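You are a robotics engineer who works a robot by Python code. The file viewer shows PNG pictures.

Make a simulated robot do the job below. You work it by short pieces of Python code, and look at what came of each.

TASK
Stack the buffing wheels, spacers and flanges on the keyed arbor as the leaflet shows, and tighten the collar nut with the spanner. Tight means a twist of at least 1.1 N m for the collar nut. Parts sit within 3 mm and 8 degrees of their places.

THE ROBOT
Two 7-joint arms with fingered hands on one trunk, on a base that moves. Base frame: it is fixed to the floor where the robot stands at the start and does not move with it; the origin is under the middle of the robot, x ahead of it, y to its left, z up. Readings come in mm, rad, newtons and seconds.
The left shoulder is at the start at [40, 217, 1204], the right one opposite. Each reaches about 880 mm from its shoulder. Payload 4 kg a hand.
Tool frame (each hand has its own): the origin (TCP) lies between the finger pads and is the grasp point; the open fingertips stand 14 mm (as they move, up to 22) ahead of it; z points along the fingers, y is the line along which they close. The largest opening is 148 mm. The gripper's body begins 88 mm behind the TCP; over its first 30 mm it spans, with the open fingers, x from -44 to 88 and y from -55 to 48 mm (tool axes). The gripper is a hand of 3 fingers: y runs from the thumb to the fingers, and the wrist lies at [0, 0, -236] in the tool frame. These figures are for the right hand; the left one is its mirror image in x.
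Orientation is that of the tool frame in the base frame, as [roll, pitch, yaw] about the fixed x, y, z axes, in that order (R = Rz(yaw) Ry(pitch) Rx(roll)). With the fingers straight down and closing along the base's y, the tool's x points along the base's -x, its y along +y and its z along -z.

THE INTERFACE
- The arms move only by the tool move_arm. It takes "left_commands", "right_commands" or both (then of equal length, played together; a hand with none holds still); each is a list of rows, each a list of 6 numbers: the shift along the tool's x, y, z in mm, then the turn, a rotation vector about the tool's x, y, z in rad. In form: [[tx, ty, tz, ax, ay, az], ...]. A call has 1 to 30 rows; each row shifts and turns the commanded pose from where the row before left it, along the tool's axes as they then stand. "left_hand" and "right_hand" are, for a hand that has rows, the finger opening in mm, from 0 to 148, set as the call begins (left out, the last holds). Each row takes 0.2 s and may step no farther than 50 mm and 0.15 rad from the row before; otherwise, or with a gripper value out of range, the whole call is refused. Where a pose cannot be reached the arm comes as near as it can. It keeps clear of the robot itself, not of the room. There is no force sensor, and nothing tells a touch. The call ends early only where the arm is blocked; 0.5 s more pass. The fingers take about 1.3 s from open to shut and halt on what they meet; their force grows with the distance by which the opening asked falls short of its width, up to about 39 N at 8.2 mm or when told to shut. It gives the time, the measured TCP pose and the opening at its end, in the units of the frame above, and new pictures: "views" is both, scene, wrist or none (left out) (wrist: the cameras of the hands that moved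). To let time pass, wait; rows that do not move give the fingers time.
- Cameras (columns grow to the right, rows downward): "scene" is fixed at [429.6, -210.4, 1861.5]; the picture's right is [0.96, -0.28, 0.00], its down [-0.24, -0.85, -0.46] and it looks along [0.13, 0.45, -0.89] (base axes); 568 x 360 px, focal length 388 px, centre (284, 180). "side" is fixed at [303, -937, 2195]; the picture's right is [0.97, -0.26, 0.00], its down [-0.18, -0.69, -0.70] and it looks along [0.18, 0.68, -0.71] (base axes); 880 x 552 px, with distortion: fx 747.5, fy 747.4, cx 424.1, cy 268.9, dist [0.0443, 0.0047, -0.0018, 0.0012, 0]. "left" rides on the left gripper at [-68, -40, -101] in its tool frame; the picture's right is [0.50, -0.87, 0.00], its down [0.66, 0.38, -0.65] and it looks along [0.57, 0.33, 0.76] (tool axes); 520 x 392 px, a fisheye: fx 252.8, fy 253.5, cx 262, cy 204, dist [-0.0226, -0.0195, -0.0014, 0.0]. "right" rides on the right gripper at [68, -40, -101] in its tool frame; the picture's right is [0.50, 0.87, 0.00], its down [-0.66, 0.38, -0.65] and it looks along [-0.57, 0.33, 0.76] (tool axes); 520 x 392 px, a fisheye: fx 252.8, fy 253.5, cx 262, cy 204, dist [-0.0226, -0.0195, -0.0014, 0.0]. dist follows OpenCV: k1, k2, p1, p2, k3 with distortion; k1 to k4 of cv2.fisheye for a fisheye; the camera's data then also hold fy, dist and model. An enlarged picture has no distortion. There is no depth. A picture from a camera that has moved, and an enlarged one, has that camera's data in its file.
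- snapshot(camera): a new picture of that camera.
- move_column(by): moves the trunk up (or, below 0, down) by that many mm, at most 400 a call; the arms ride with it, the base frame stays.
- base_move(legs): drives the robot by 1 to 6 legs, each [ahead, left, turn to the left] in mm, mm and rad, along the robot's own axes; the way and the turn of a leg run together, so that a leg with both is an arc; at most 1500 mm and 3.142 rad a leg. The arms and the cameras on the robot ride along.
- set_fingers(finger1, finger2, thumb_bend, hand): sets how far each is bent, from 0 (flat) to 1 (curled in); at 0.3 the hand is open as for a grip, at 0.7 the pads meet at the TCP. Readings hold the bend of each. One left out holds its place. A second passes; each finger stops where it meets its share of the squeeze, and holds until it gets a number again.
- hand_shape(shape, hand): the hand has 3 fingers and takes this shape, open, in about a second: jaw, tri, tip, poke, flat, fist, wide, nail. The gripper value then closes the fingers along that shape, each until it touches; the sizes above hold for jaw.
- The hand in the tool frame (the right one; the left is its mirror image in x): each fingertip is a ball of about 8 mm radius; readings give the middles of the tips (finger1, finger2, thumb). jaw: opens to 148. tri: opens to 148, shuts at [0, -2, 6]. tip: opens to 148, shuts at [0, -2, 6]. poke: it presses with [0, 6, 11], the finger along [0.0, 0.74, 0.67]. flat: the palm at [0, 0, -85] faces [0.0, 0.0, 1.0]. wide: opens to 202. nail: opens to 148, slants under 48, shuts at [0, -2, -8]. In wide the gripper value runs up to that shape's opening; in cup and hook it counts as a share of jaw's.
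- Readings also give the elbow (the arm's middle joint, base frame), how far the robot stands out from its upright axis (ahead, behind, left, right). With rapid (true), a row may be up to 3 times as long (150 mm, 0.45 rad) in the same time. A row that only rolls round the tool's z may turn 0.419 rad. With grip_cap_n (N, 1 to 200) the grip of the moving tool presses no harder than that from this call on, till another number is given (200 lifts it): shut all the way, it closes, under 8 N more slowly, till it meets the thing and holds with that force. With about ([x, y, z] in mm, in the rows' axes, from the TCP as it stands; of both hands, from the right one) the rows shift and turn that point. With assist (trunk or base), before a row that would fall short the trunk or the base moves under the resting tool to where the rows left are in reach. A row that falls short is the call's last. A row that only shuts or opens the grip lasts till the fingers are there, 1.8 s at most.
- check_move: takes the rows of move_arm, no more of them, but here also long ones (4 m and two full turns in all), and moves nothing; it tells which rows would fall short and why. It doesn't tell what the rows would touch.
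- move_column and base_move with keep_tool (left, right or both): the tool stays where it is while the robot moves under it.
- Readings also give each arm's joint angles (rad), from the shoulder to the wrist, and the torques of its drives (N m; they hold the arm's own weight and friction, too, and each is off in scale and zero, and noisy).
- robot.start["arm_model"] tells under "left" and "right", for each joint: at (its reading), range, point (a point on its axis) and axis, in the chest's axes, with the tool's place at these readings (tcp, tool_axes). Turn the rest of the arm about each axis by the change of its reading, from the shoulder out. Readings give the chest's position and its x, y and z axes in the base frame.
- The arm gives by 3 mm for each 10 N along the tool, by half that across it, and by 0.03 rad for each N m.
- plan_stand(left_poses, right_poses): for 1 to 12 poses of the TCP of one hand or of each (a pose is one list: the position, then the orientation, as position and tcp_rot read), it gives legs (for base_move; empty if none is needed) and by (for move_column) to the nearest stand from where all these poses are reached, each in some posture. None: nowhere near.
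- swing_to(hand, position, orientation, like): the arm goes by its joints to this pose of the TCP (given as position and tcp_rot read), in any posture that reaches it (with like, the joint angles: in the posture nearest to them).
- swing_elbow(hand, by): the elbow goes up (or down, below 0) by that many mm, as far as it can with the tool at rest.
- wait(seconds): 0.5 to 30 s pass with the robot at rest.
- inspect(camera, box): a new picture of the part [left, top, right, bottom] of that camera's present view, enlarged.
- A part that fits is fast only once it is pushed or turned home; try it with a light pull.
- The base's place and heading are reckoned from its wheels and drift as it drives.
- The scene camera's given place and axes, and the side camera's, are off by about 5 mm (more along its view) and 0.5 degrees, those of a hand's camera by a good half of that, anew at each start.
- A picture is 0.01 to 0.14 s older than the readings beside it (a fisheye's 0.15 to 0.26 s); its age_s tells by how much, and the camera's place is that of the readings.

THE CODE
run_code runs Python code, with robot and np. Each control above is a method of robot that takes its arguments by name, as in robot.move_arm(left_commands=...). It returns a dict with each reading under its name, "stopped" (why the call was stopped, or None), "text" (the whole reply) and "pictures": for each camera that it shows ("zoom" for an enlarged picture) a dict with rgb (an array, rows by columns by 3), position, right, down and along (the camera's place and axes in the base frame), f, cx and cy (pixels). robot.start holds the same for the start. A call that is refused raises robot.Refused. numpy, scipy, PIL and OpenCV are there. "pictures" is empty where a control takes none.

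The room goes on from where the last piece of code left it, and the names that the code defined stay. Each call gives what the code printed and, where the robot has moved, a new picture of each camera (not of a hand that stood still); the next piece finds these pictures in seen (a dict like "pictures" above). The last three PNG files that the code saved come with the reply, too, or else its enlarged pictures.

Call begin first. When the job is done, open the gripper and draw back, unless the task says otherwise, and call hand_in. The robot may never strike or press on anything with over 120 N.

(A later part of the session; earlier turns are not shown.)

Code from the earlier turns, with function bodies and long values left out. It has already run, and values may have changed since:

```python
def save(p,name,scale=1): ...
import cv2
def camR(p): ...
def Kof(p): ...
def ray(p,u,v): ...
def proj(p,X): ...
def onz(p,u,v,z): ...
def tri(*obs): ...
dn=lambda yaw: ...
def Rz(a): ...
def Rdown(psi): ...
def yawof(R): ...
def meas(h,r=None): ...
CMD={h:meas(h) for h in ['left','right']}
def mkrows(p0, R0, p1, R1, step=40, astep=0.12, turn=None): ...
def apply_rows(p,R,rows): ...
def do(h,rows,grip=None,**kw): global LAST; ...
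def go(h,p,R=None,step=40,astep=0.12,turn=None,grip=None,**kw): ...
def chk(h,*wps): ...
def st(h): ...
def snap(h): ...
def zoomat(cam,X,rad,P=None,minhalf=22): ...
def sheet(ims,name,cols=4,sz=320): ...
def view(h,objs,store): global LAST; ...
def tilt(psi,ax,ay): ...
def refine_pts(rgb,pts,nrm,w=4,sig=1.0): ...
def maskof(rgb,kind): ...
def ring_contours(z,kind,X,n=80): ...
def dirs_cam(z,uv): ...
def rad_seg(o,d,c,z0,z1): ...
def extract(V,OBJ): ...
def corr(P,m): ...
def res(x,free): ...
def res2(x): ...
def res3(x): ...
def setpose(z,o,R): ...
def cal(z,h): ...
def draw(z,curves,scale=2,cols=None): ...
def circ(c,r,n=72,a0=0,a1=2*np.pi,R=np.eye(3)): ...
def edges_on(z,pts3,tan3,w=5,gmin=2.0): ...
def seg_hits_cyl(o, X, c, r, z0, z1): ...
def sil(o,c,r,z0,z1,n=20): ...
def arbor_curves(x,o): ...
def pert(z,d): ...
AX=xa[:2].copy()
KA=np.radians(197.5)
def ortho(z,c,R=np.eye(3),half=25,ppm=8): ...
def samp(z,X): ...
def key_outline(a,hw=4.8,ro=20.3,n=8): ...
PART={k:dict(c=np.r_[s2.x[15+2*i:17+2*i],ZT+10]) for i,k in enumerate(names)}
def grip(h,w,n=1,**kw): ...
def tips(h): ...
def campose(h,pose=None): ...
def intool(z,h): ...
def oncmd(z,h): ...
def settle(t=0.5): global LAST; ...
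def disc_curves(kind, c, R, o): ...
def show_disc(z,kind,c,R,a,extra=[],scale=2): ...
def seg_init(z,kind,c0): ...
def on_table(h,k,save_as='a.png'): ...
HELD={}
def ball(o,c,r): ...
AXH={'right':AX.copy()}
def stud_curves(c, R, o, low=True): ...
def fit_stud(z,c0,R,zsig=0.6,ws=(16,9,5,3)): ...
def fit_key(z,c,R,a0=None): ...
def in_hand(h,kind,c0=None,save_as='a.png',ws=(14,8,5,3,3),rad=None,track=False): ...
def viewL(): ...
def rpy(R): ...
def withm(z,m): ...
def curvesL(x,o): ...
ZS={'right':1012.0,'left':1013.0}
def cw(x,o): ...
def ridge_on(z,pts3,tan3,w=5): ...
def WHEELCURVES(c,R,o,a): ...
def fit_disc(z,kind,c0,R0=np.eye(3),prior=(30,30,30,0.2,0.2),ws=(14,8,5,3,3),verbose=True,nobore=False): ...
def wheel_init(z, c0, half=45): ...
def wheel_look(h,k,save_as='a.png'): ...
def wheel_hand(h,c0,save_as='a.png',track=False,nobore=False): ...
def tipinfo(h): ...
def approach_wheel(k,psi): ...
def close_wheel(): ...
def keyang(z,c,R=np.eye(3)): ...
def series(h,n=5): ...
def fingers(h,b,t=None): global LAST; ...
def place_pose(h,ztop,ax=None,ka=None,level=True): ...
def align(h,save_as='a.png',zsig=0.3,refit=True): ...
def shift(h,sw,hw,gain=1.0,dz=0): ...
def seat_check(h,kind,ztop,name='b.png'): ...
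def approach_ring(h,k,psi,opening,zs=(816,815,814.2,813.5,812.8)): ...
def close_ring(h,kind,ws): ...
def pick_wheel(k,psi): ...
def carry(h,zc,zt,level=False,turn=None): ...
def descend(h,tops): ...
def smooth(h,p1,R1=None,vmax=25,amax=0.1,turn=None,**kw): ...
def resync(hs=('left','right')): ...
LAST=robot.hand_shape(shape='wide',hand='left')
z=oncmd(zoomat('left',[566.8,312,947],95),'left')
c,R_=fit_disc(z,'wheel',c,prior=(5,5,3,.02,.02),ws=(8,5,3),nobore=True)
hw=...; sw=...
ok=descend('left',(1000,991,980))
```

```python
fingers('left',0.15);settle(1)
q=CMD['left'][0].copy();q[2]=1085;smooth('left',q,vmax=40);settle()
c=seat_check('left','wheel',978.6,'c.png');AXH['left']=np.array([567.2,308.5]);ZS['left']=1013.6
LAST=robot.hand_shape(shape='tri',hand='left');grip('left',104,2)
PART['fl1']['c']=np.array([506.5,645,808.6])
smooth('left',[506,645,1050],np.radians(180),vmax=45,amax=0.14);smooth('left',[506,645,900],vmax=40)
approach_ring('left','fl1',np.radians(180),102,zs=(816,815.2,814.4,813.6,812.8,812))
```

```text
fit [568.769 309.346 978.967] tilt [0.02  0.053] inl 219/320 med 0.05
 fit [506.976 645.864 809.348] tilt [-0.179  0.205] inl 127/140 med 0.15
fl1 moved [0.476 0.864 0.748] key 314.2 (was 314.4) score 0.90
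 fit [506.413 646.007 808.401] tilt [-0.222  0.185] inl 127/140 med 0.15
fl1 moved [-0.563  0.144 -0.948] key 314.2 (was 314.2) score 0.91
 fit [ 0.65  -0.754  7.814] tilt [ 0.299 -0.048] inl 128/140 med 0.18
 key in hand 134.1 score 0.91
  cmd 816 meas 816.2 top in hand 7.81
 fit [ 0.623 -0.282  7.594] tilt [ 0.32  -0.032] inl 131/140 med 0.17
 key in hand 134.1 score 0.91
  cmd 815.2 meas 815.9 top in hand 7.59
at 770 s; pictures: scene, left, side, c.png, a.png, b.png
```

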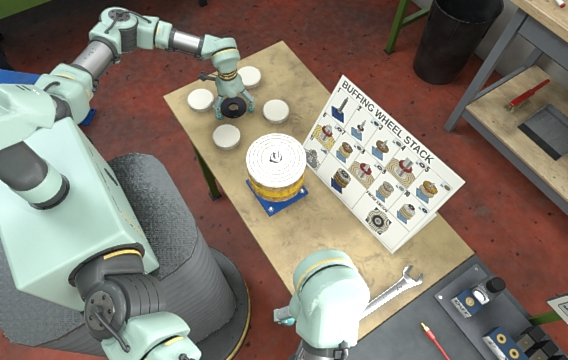

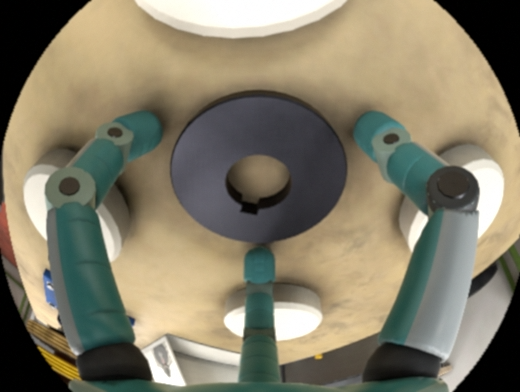

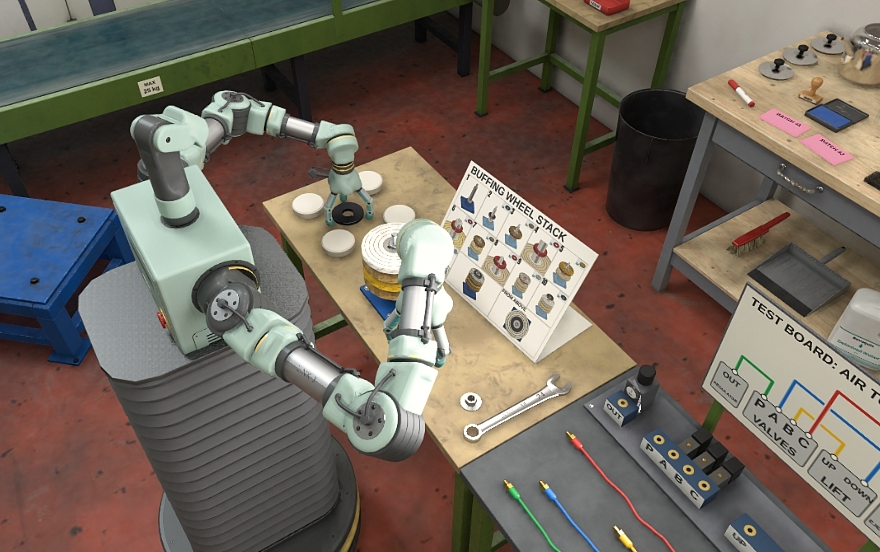

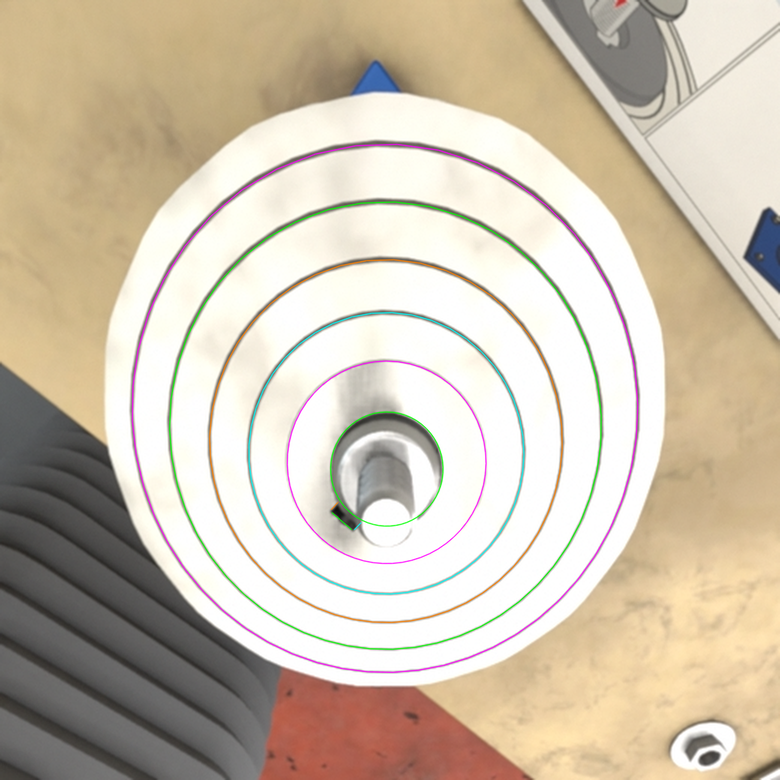

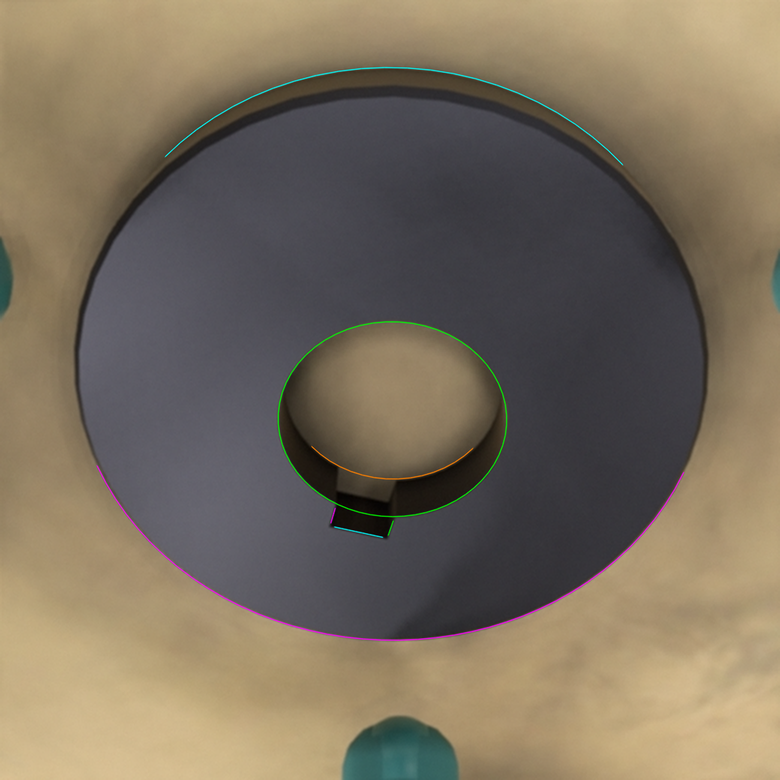

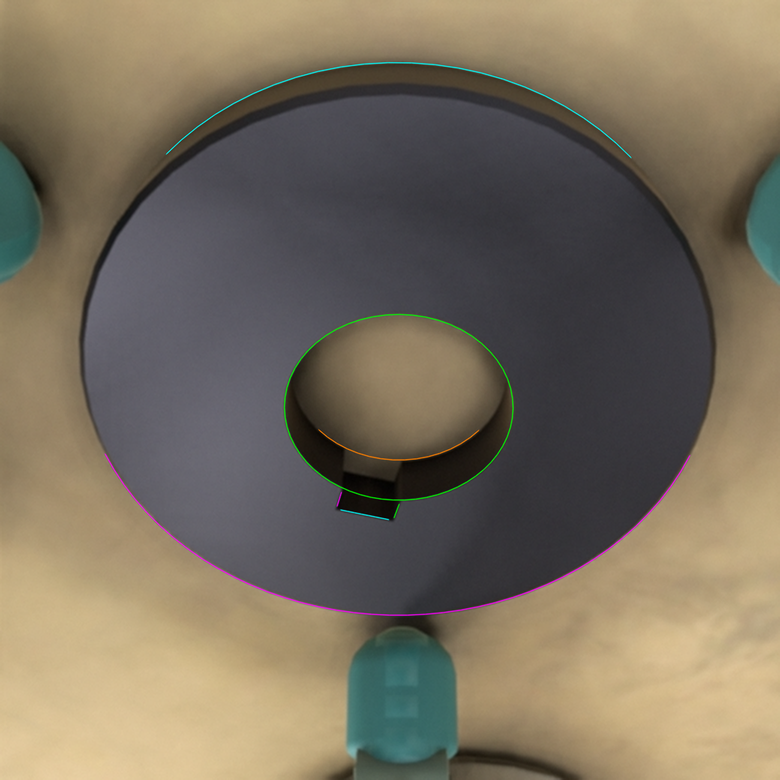

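```python
grip('left',91,2);settle()
last=None
for i in range(4):
    smooth('left',CMD['left'][0]+[0,0,-0.7],vmax=3);settle()
    in_hand('left','black',c0=HELD['left']['c'],save_as='b.png',ws=(10,6,4,3));zz=HELD['left']['c'][2];print('  cmd',CMD['left'][0][2],'meas',LAST['left_position'][2],'top %.2f'%zz,LAST['left_joint torques'])
    if last is not None and last-zz<0.15: break
    last=zz
```

```text
fit [ 0.522 -1.514  6.486] tilt [ 0.298 -0.068] inl 128/140 med 0.15
 key in hand 134.2 score 0.91
  cmd 815.100710023899 meas 813.7 top 6.49 [13.99, 1.76, 6.09, 0.85, -0.01, -0.22, -0.29]
 fit [ 0.272 -1.197  6.328] tilt [ 0.195 -0.034] inl 126/140 med 0.17
 key in hand 134.2 score 0.90
  cmd 814.4007100238989 meas 813.5 top 6.33 [12.69, 2.17, 5.36, 0.92, -0.13, -0.3, -0.28]
 fit [ 0.243 -1.08   6.536] tilt [ 0.188 -0.234] inl 126/140 med 0.14
 key in hand 134.2 score 0.90
  cmd 813.7007100238989 meas 813.7 top 6.54 [12.82, 1.48, 5.06, 1.05, -0.06, -0.2, -0.29]
at 775 s; pictures: scene, left, side, b.png
```

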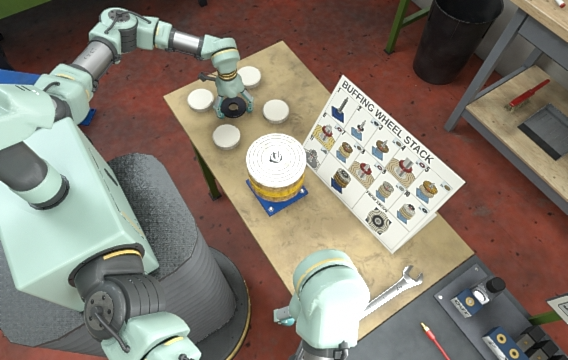

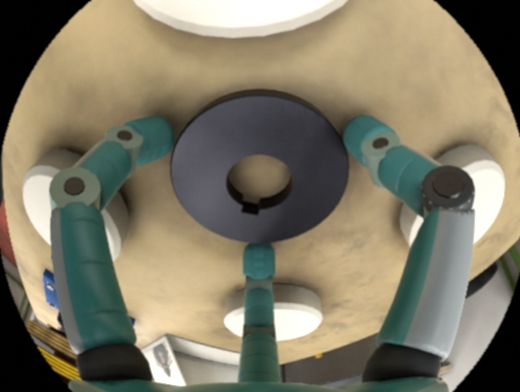

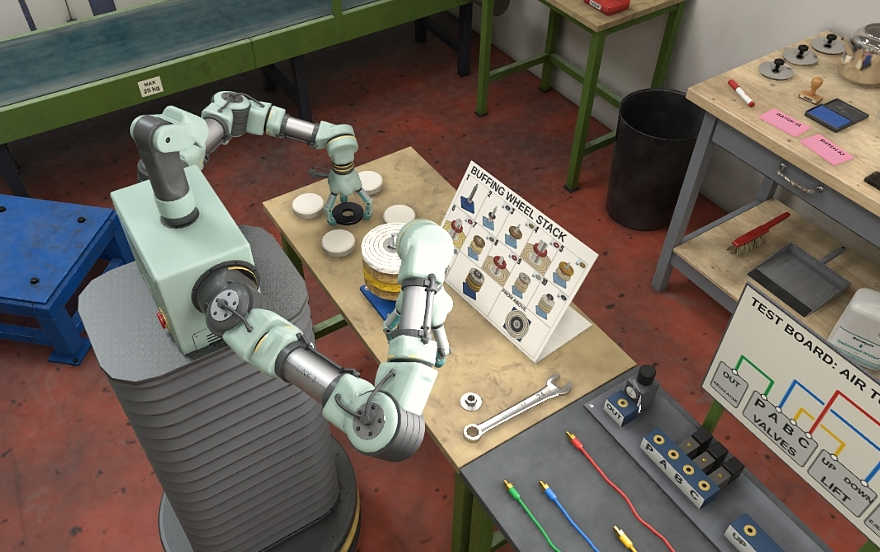

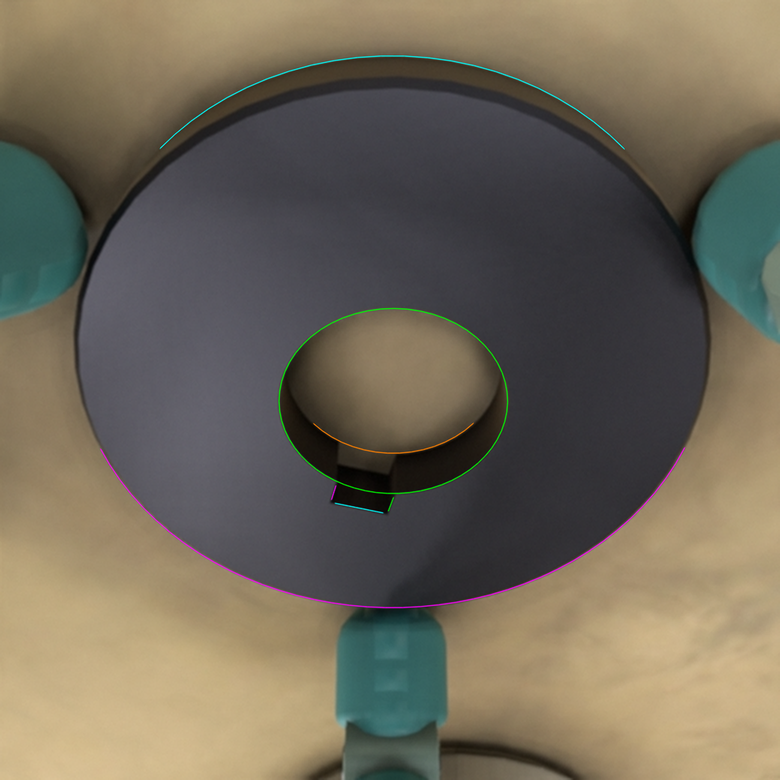

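```python
smooth('left',CMD['left'][0]+[0,0,0.6],vmax=3)
for w in (86,82,78,73):
    grip('left',w,2);settle();print(w,end='');tipinfo('left');in_hand('left','black',c0=HELD['left']['c'],save_as=None,ws=(10,6,4,3))
smooth('left',CMD['left'][0]+[0,0,6],vmax=3);settle();tipinfo('left');in_hand('left','black',c0=HELD['left']['c'],save_as=None,ws=(10,6,4,3))
for i in range(3):
    do('left',[[4,0,0,0,0,0.05],[-4,0,0,0,0,-0.05],[0,4,0,0,0,0],[0,-4,0,0,0,0],[0,0,-8,0,0,0],[0,0,8,0,0,0]]*3);settle();tipinfo('left')
    in_hand('left','black',c0=HELD['left']['c'],save_as='c.png',ws=(10,6,4,3))
```

```text
86 grip 87.6 r [52.016 51.844 51.8  ] z [5.8 5.5 6.1] tcp [507.9, 646.6, 814.9]
 fit [ 0.257 -0.752  6.443] tilt [ 0.223 -0.173] inl 126/140 med 0.18
 key in hand 134.2 score 0.91
82 grip 83.4 r [49.668 49.394 49.503] z [5.8 5.7 6. ] tcp [508.0, 646.2, 814.5]
 fit [ 0.488 -0.7    6.26 ] tilt [ 0.173 -0.173] inl 125/140 med 0.17
 key in hand 134.3 score 0.91
78 grip 82.2 r [49.668 49.1   49.203] z [5.8 6.  6.6] tcp [507.6, 646.5, 814.5]
 fit [ 0.458 -0.501  6.272] tilt [ 0.128 -0.148] inl 123/140 med 0.17
 key in hand 134.1 score 0.90
73 grip 80.7 r [49.343 49.1   47.4  ] z [5.7 6.  4.4] tcp [507.4, 646.8, 814.3]
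 fit [0.402 0.084 6.072] tilt [ 0.008 -0.162] inl 125/140 med 0.18
 key in hand 134.0 score 0.91
 grip 80.8 r [49.577 49.1   47.4  ] z [6.7 6.  4.4] tcp [506.8, 645.7, 818.2]
 fit [0.238 0.118 6.103] tilt [-0.097 -0.228] inl 113/140 med 0.17
 key in hand 133.8 score 0.91
 grip 80.7 r [48.933 49.1   47.4  ] z [5.9 6.  4.4] tcp [505.5, 645.7, 819.8]
 fit [ 0.431 -0.033  6.177] tilt [-0.067 -0.153] inl 111/140 med 0.16
 key in hand 134.2 score 0.91
 grip 80.7 r [48.933 49.1   47.4  ] z [5.9 6.  4.4] tcp [505.6, 646.5, 820.0]
 fit [ 0.424 -0.033  6.214] tilt [-0.102 -0.153] inl 111/140 med 0.15
 key in hand 134.1 score 0.91
 grip 80.7 r [48.875 49.1   47.4  ] z [5.7 6.  4.4] tcp [507.1, 648.2, 819.5]
 fit [ 0.175 -0.072  6.141] tilt [-0.119 -0.211] inl 110/140 med 0.15
 key in hand 133.6 score 0.91
at 798 s; pictures: scene, left, side, c.png
```

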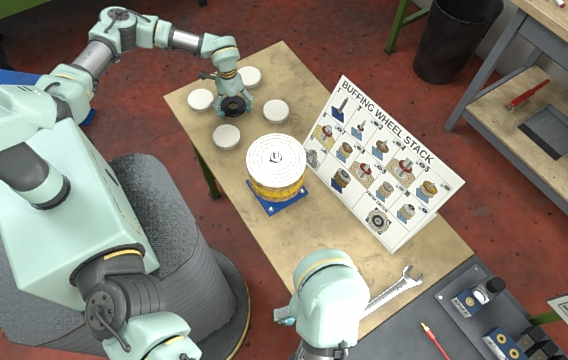

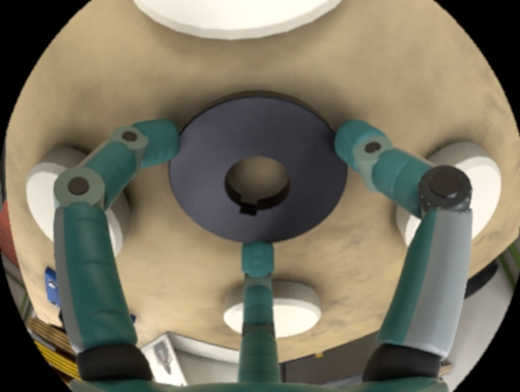

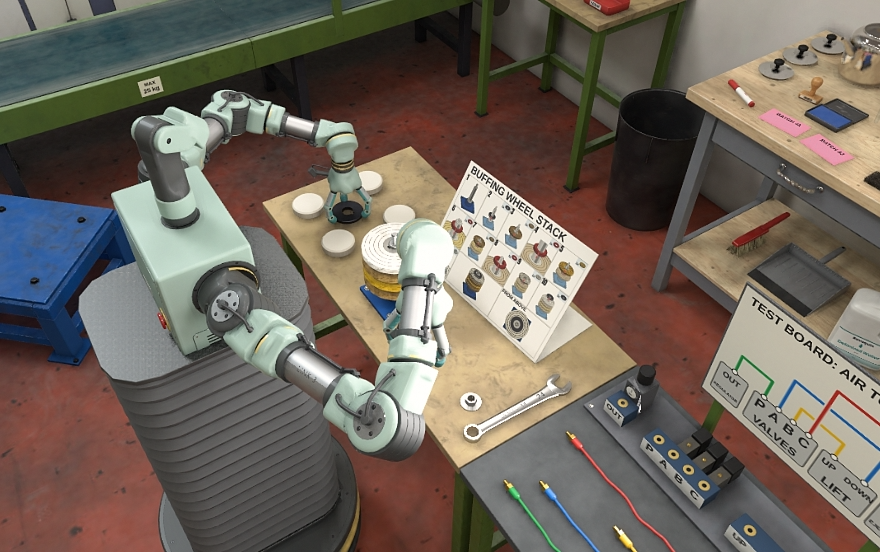

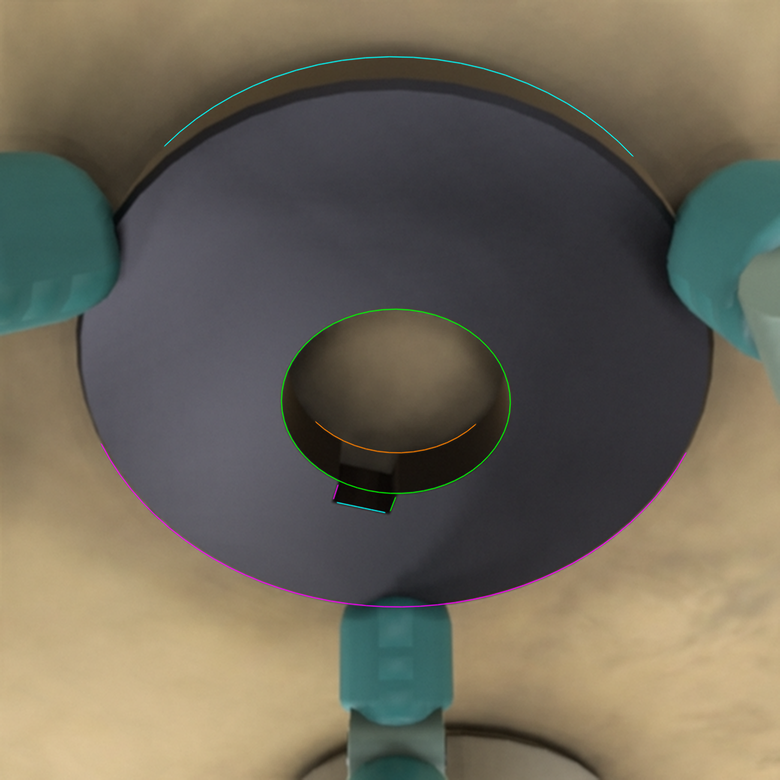

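```python
sw,hw=carry('left',1046,1000,level=True)
shift('left',sw,hw,0.8,dz=-1.5);sw,hw=align('left',zsig=1)
if np.linalg.norm((sw-hw)[:2])>0.8: shift('left',sw,hw,0.6);sw,hw=align('left',zsig=1)
assert np.linalg.norm((sw-hw)[:2])<1.0
ZS['left']=sw[2];shift('left',sw,hw,0.5)
ok=descend('left',(993,ZS['left']-24.2))
```

```text
every row is in reach 63.86391216616383
 fit [0.447 0.02  6.445] tilt [-0.106  0.023] inl 116/140 med 0.35
 key in hand 133.7 score 1.00
left p [ 568.1  310.3 1005.5] yaw 64.0 err [ 0.685  1.408 -0.945] rot err(deg) [0.168 0.083 0.133] grip 80.7 q [1.749, 0.251, -1.695, 1.691, -1.963, 1.773, 0.129] chest z 1205.3
 fit [0.396 0.015 6.32 ] tilt [-0.333 -0.271] inl 99/140 med 0.35
 key in hand 133.9 score 1.00
 stud [ 567.487  308.523 1013.658] inl 60/64 bore top [ 567.277  308.553 1000.295] offset [ 0.21 -0.03] key 197.7 tilt [-0.418 -0.096]
 fit [0.396 0.05  6.437] tilt [-0.312 -0.059] inl 106/140 med 0.34
 key in hand 141.6 score 1.00
 stud [ 567.335  309.039 1014.231] inl 60/64 bore top [567.373 308.459 998.662] offset [-0.038  0.58 ] key 205.4 tilt [-0.306  0.085]
left p [568.4 309.4 997.7] yaw 64.0 err [ 0.837  0.242 -1.737] rot err(deg) [ 0.118 -0.02   0.133] grip 80.6 q [1.735, 0.25, -1.702, 1.689, -1.972, 1.763, 0.134] chest z 1205.3
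 fit [0.553 0.002 6.516] tilt [-0.167 -0.109] inl 97/140 med 0.26
 key in hand 139.0 score 1.00
 stud [ 566.857  308.893 1014.221] inl 59/64 bore top [567.295 308.599 993.037] offset [-0.438  0.294] key 202.9 tilt [-0.198 -0.024]
left p [567.  309.6 995.6] yaw 64.0 err [-0.563  0.442 -0.946] rot err(deg) [ 0.118 -0.02   0.133] grip 80.6 q [1.73, 0.25, -1.703, 1.693, -1.976, 1.759, 0.14] chest z 1205.3
 fit [ 0.533 -0.006  6.38 ] tilt [-0.216 -0.265] inl 94/140 med 0.35
 key in hand 131.0 score 1.00
 stud [ 567.196  308.922 1014.22 ] inl 57/64 bore top [567.289 308.65  990.233] offset [-0.092  0.273] key 194.8 tilt [-0.311 -0.142]
at 814 s; pictures: scene, left, side, a.png
```

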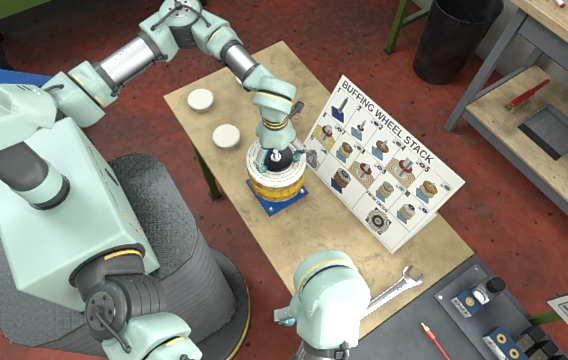

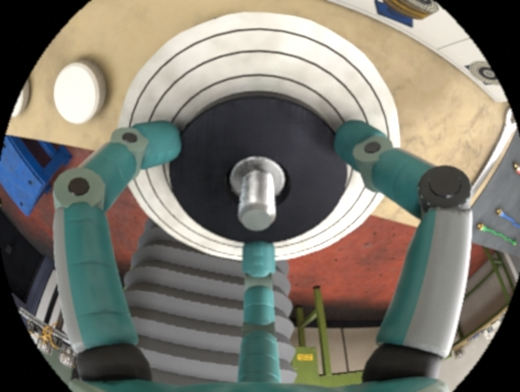

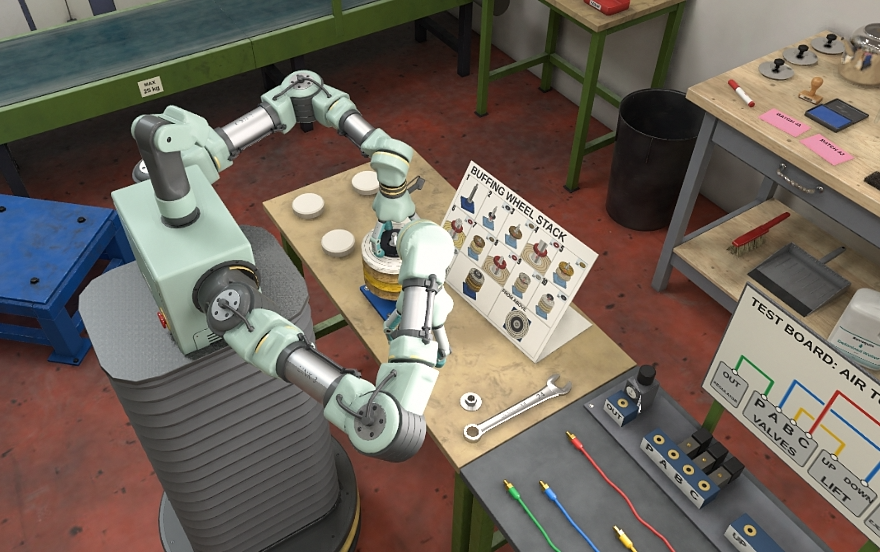

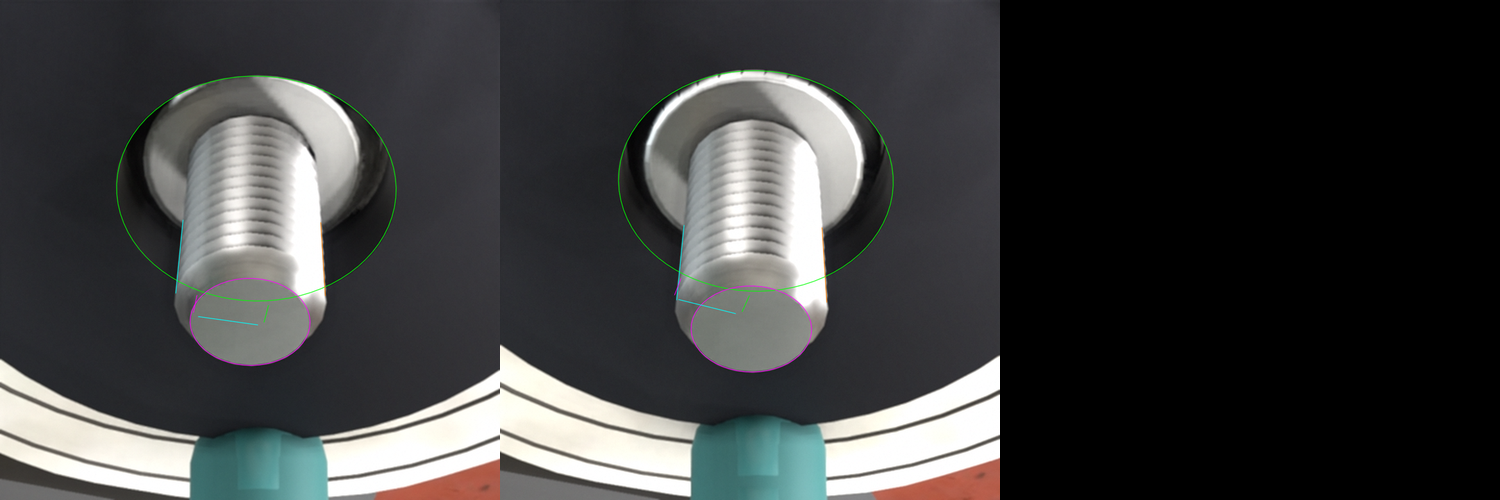

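```python
smooth('left',CMD['left'][0]+[0,0,-0.6],vmax=3);grip('left',104,3);settle(1)
q=CMD['left'][0].copy();q[2]=1050;smooth('left',q,vmax=25)
smooth('left',q,np.radians(200),amax=0.14,grip=140);settle()
z=oncmd(zoomat('left',[*AXH['left'],989],58),'left')
c,R_=fit_disc(z,'black',[*AXH['left'],989],prior=(1.5,1.5,3,.02,.02),ws=(10,6,4,3));a,sc=fit_key(z,c,R_,KA);print('key',np.degrees(a));save(show_disc(z,'black',c,R_,a),'a.png',0.75)
z=oncmd(zoomat('left',[*AXH['left'],979],100),'left');fit_disc(z,'wheel',[*AXH['left'],979],prior=(1.5,1.5,3,.02,.02),ws=(8,5,3),nobore=True)
save(zoomat('left',[*AXH['left'],995],28),'b.png',2)
smooth('left',[560,330,1150],vmax=40);smooth('left',[400,640,1150],np.radians(120),vmax=45,amax=0.14)
# nut and spanner
smooth('right',[640,-50,1000],np.radians(0),vmax=40,grip=140);smooth('right',[645,-45,900],vmax=30);settle()
save(zoomat('right',[648,-42,810],45),'c.png',2)
```

```text
fit [568.755 309.077 988.476] tilt [0.166 0.775] inl 71/140 med 0.86
key 196.67841050629053
 fit [567.393 309.96  979.788] tilt [-0.087  0.14 ] inl 127/320 med 0.02
at 834 s; pictures: scene, right, left, side, a.png, b.png, c.png
```

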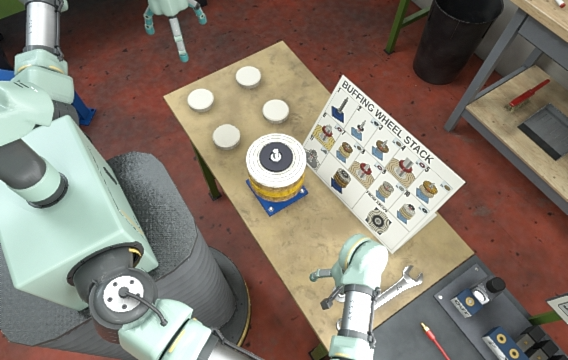

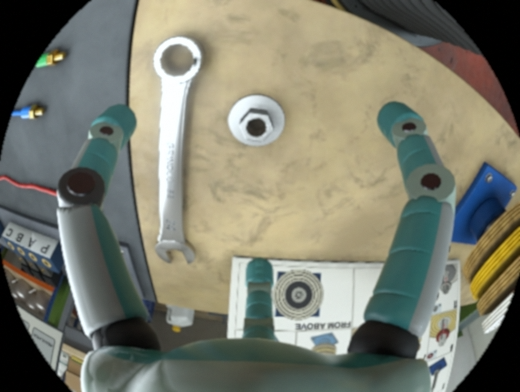

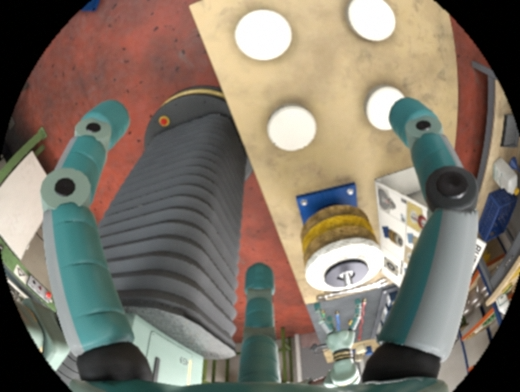

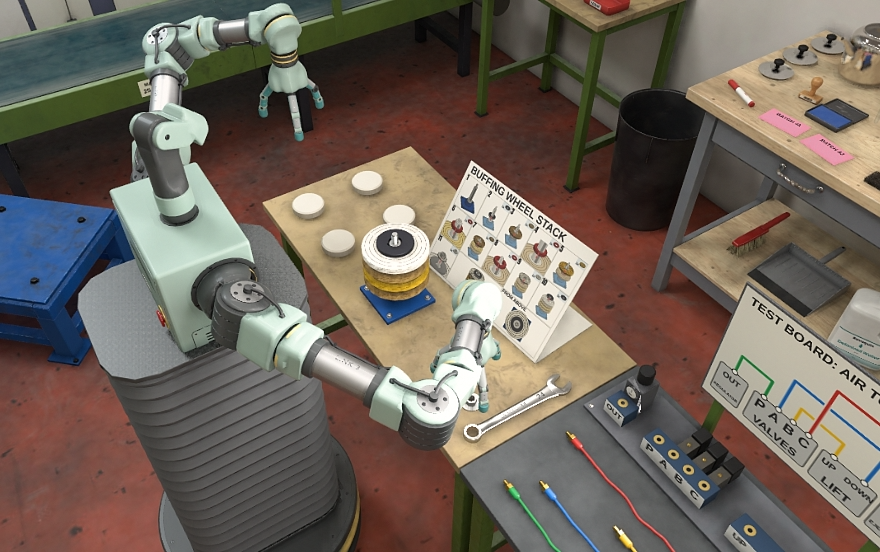

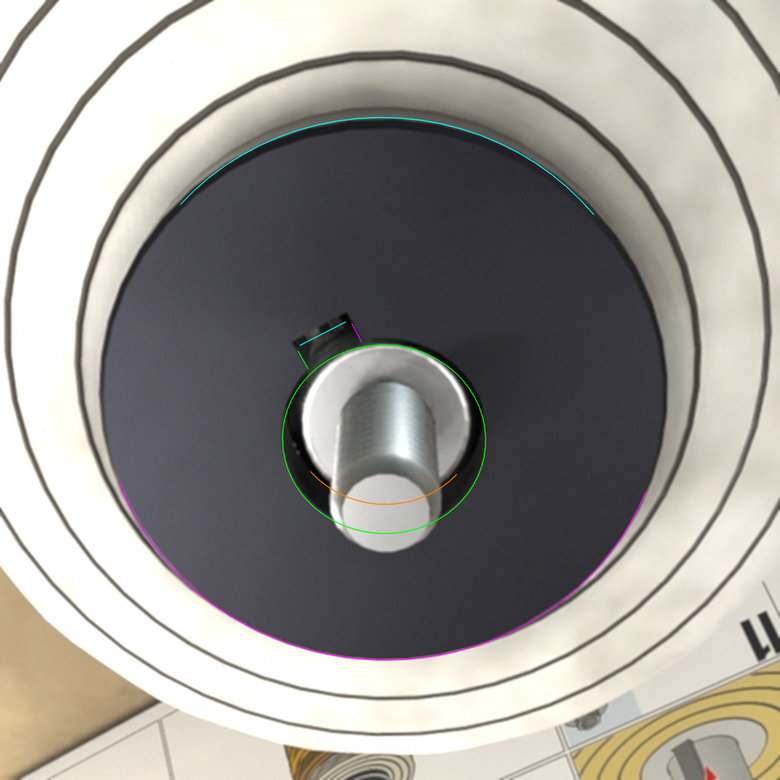

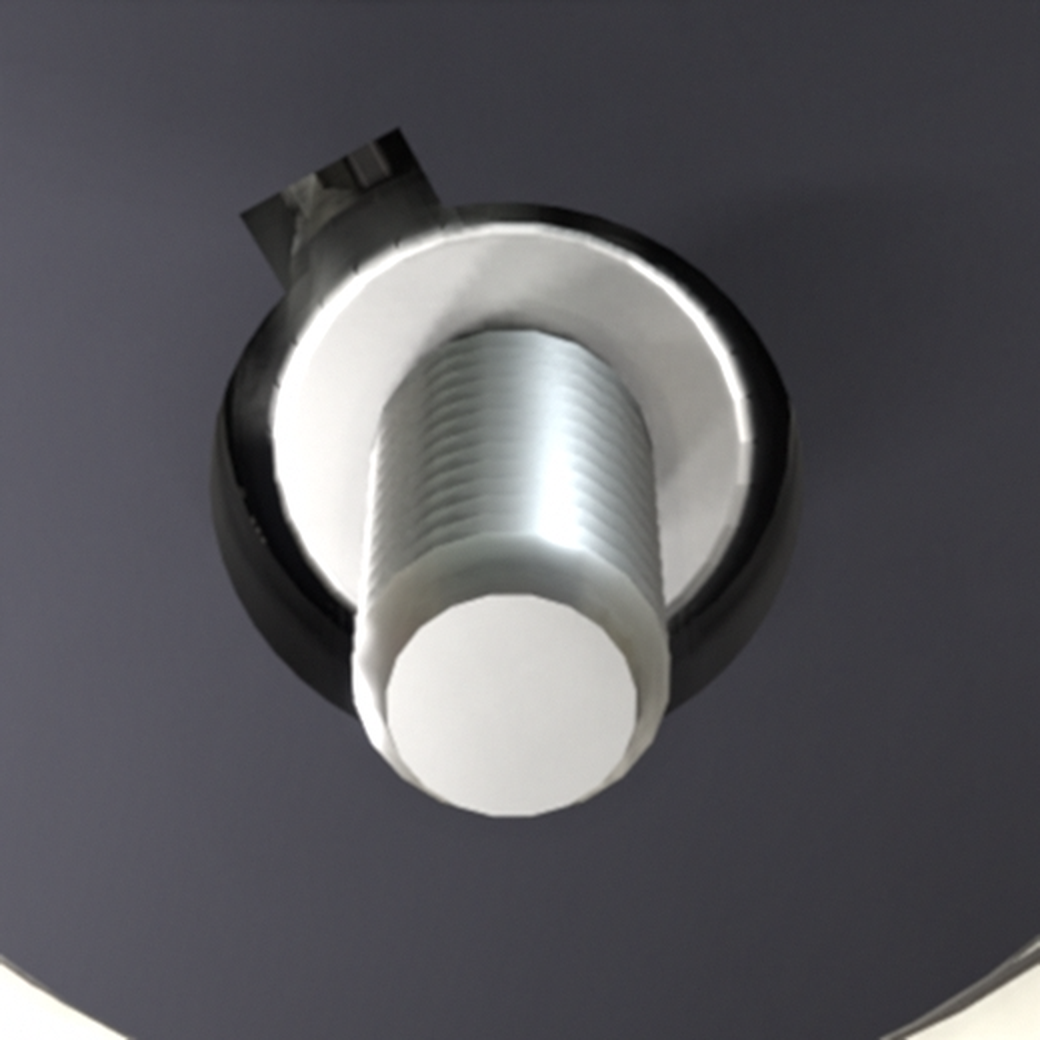

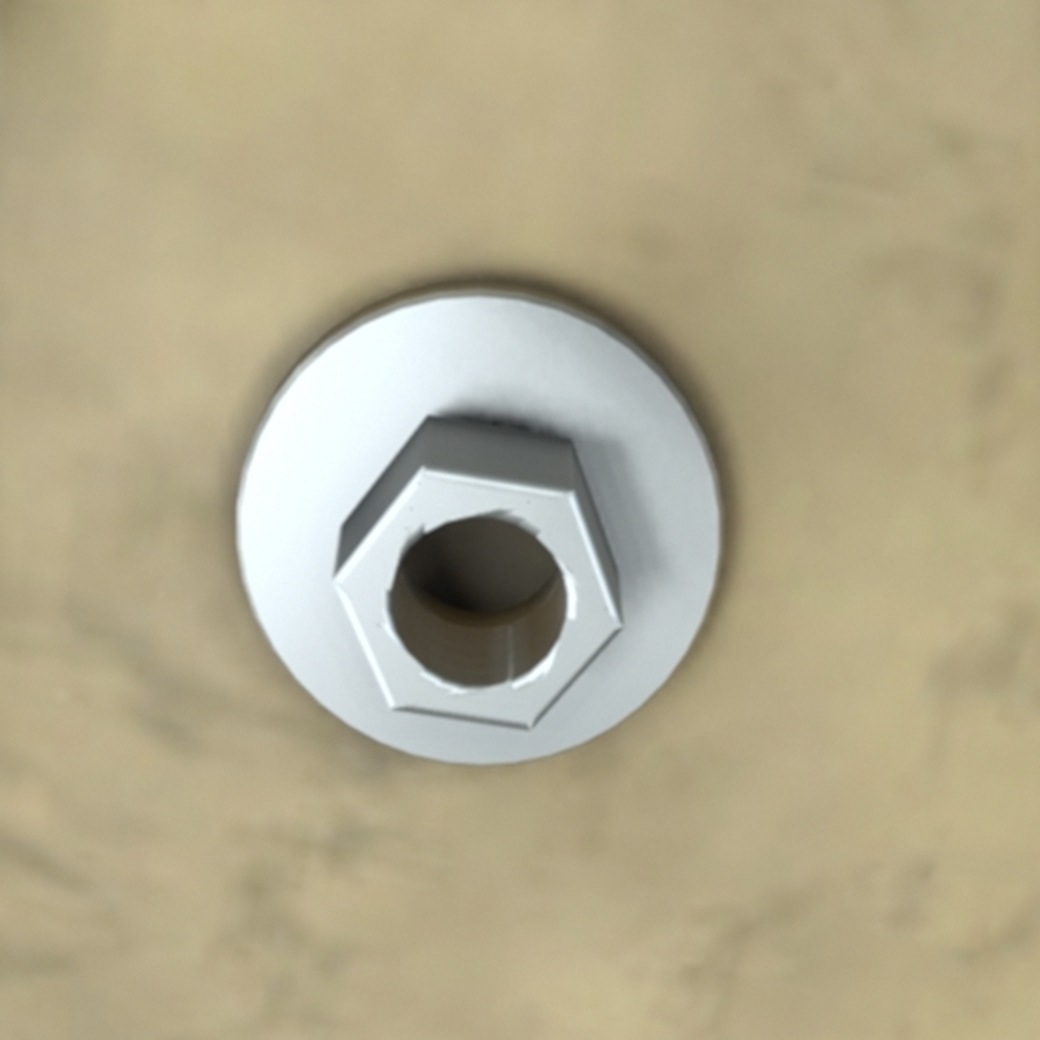

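```python
ON=dict(nut=([648,-42,810],38),ring=([632,-122,806],38),open=([865,-55,806],45),mid=([740,-90,806],150))
VN=[]
for p,psi in [([645,-45,900],0.0),([650,-70,880],1.7),([690,-90,900],3.4),([660,-90,900],-0.6)]:
    t=chk('right',(p,psi)) if abs(psi-yawof(CMD['right'][1])%(2*np.pi))<3 else 'every'
    if not t.startswith('every'): print(t);continue
    cur=yawof(CMD['right'][1]) if not VN else VN[-1]['psi']
    smooth('right',p,psi,turn=psi-cur,amax=0.14);v=view('right',ON,VN);v['cmd']=CMD['right'];v['psi']=psi;st('right')
bl=np.zeros((9,9,3),np.uint8)
sheet([v['z'].get(k) if v['z'].get(k) is not None else bl for k in ('nut','ring','mid') for v in VN],'a.png',cols=len(VN),sz=390)
```

```text
right p [644.9 -42.7 900.7] yaw 0.0 err [-0.1  2.3  0.7] rot err(deg) [0.091 0.172 0.034] grip 137.3 q [1.246, 1.098, -1.37, 1.888, -2.323, 1.852, 2.053] chest z 1209.4
right p [649.1 -70.  879.7] yaw 97.6 err [-0.9  0.  -0.3] rot err(deg) [ 0.003 -0.023  0.149] grip 137.3 q [1.395, 1.14, -1.635, 1.845, -2.201, 1.642, 0.382] chest z 1209.2
right p [689.4 -89.2 900.5] yaw -165.0 err [-0.6  0.8  0.5] rot err(deg) [0.033 0.009 0.149] grip 137.3 q [1.573, 1.108, -1.808, 1.677, -2.068, 1.59, -1.445] chest z 1209.2
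right p [660.7 -90.1 901.6] yaw -34.3 err [ 0.7 -0.1  1.6] rot err(deg) [-0.187 -0.011  0.08 ] grip 137.3 q [1.203, 1.164, -1.311, 1.806, -2.316, 1.848, 2.499] chest z 1207.8
at 857 s; pictures: scene, right, side, a.png
```

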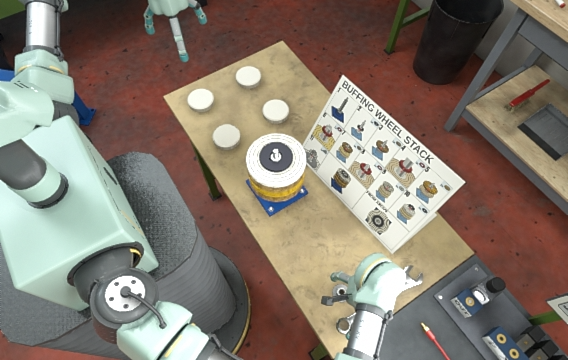

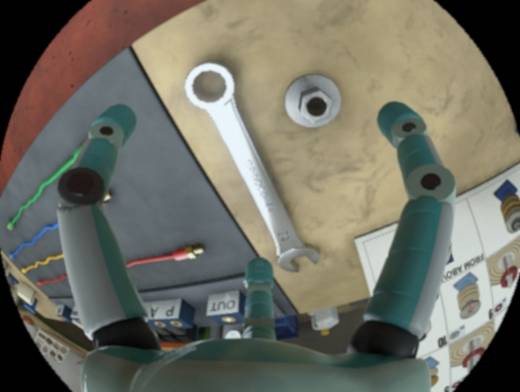

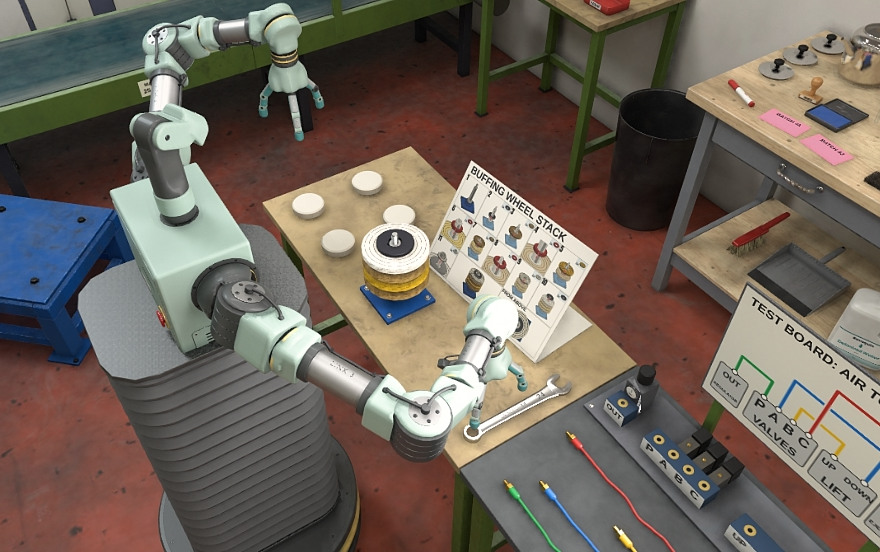

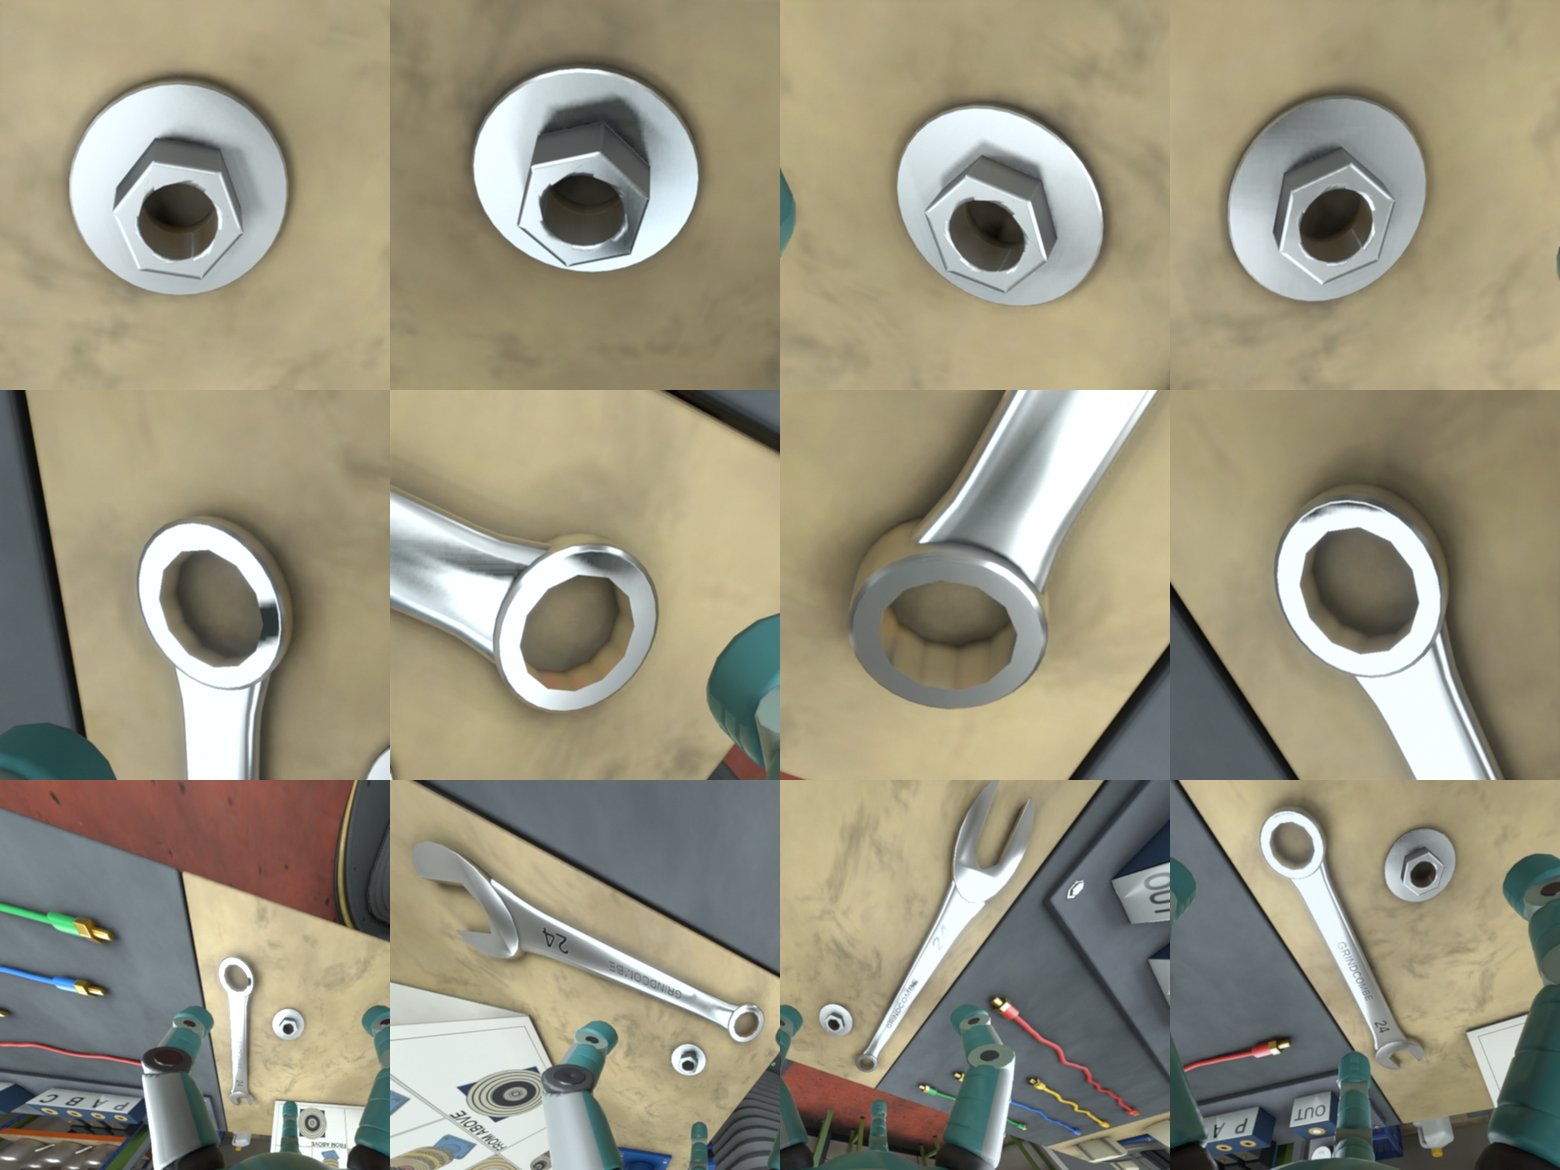

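```python
def cmdz(v,k,h='right'): return setpose(v['z'][k],*campose(h,v['cmd']))
ZN=[cmdz(v,'nut') for v in VN];k_=520/390
c,e=tri((ZN[0],178*k_,221*k_),(ZN[1],(582-390)*k_,208*k_),(ZN[2],(985-780)*k_,233*k_),(ZN[3],(1335-1170)*k_,226*k_));print('nut top',c,e)
c2,e=tri((ZN[0],178*k_,189*k_),(ZN[1],(586-390)*k_,171*k_),(ZN[2],(999-780)*k_,207*k_),(ZN[3],(1326-1170)*k_,199*k_));print('collar',c2,e)
ZR=[cmdz(v,'ring') for v in VN]
c3,e=tri((ZR[0],212*k_,(608-390)*k_),(ZR[1],(577-390)*k_,(633-390)*k_),(ZR[2],(948-780)*k_,(635-390)*k_),(ZR[3],(1359-1170)*k_,(592-390)*k_));print('ring top',c3,e)
def gridded(im,half,ppm,step=5):
    im=im.copy()
    for g in np.arange(-half,half+.1,step):
        i=int(round((g+half)*ppm));col=(0,255,0) if g==0 else (0,160,255)
        ov=im.copy();cv2.line(ov,(i,0),(i,im.shape[0]),col,1);cv2.line(ov,(0,i),(im.shape[1],i),col,1);im=cv2.addWeighted(ov,.45,im,.55,0)
    return im
ims=[gridded(ortho(ZN[i],c,half=25,ppm=10),25,10) for i in (0,1,2)]+[gridded(ortho(ZR[i],c3,half=25,ppm=10),25,10) for i in (0,1,2)]
sheet(ims,'a.png',3,500)
sheet([v['z']['open'] for v in VN],'b.png',4,390)
```

```text
nut top [648.159 -44.43  814.951] [1.3, 0.8, 1.3, 0.6]
collar [647.653 -44.146 799.126] [2.1, 1.2, 1.5, 1.0]
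ring top [ 625.182 -125.006  813.09 ] [1.1, 0.9, 0.7, 0.5]
at 857 s; pictures: a.png, b.png
```

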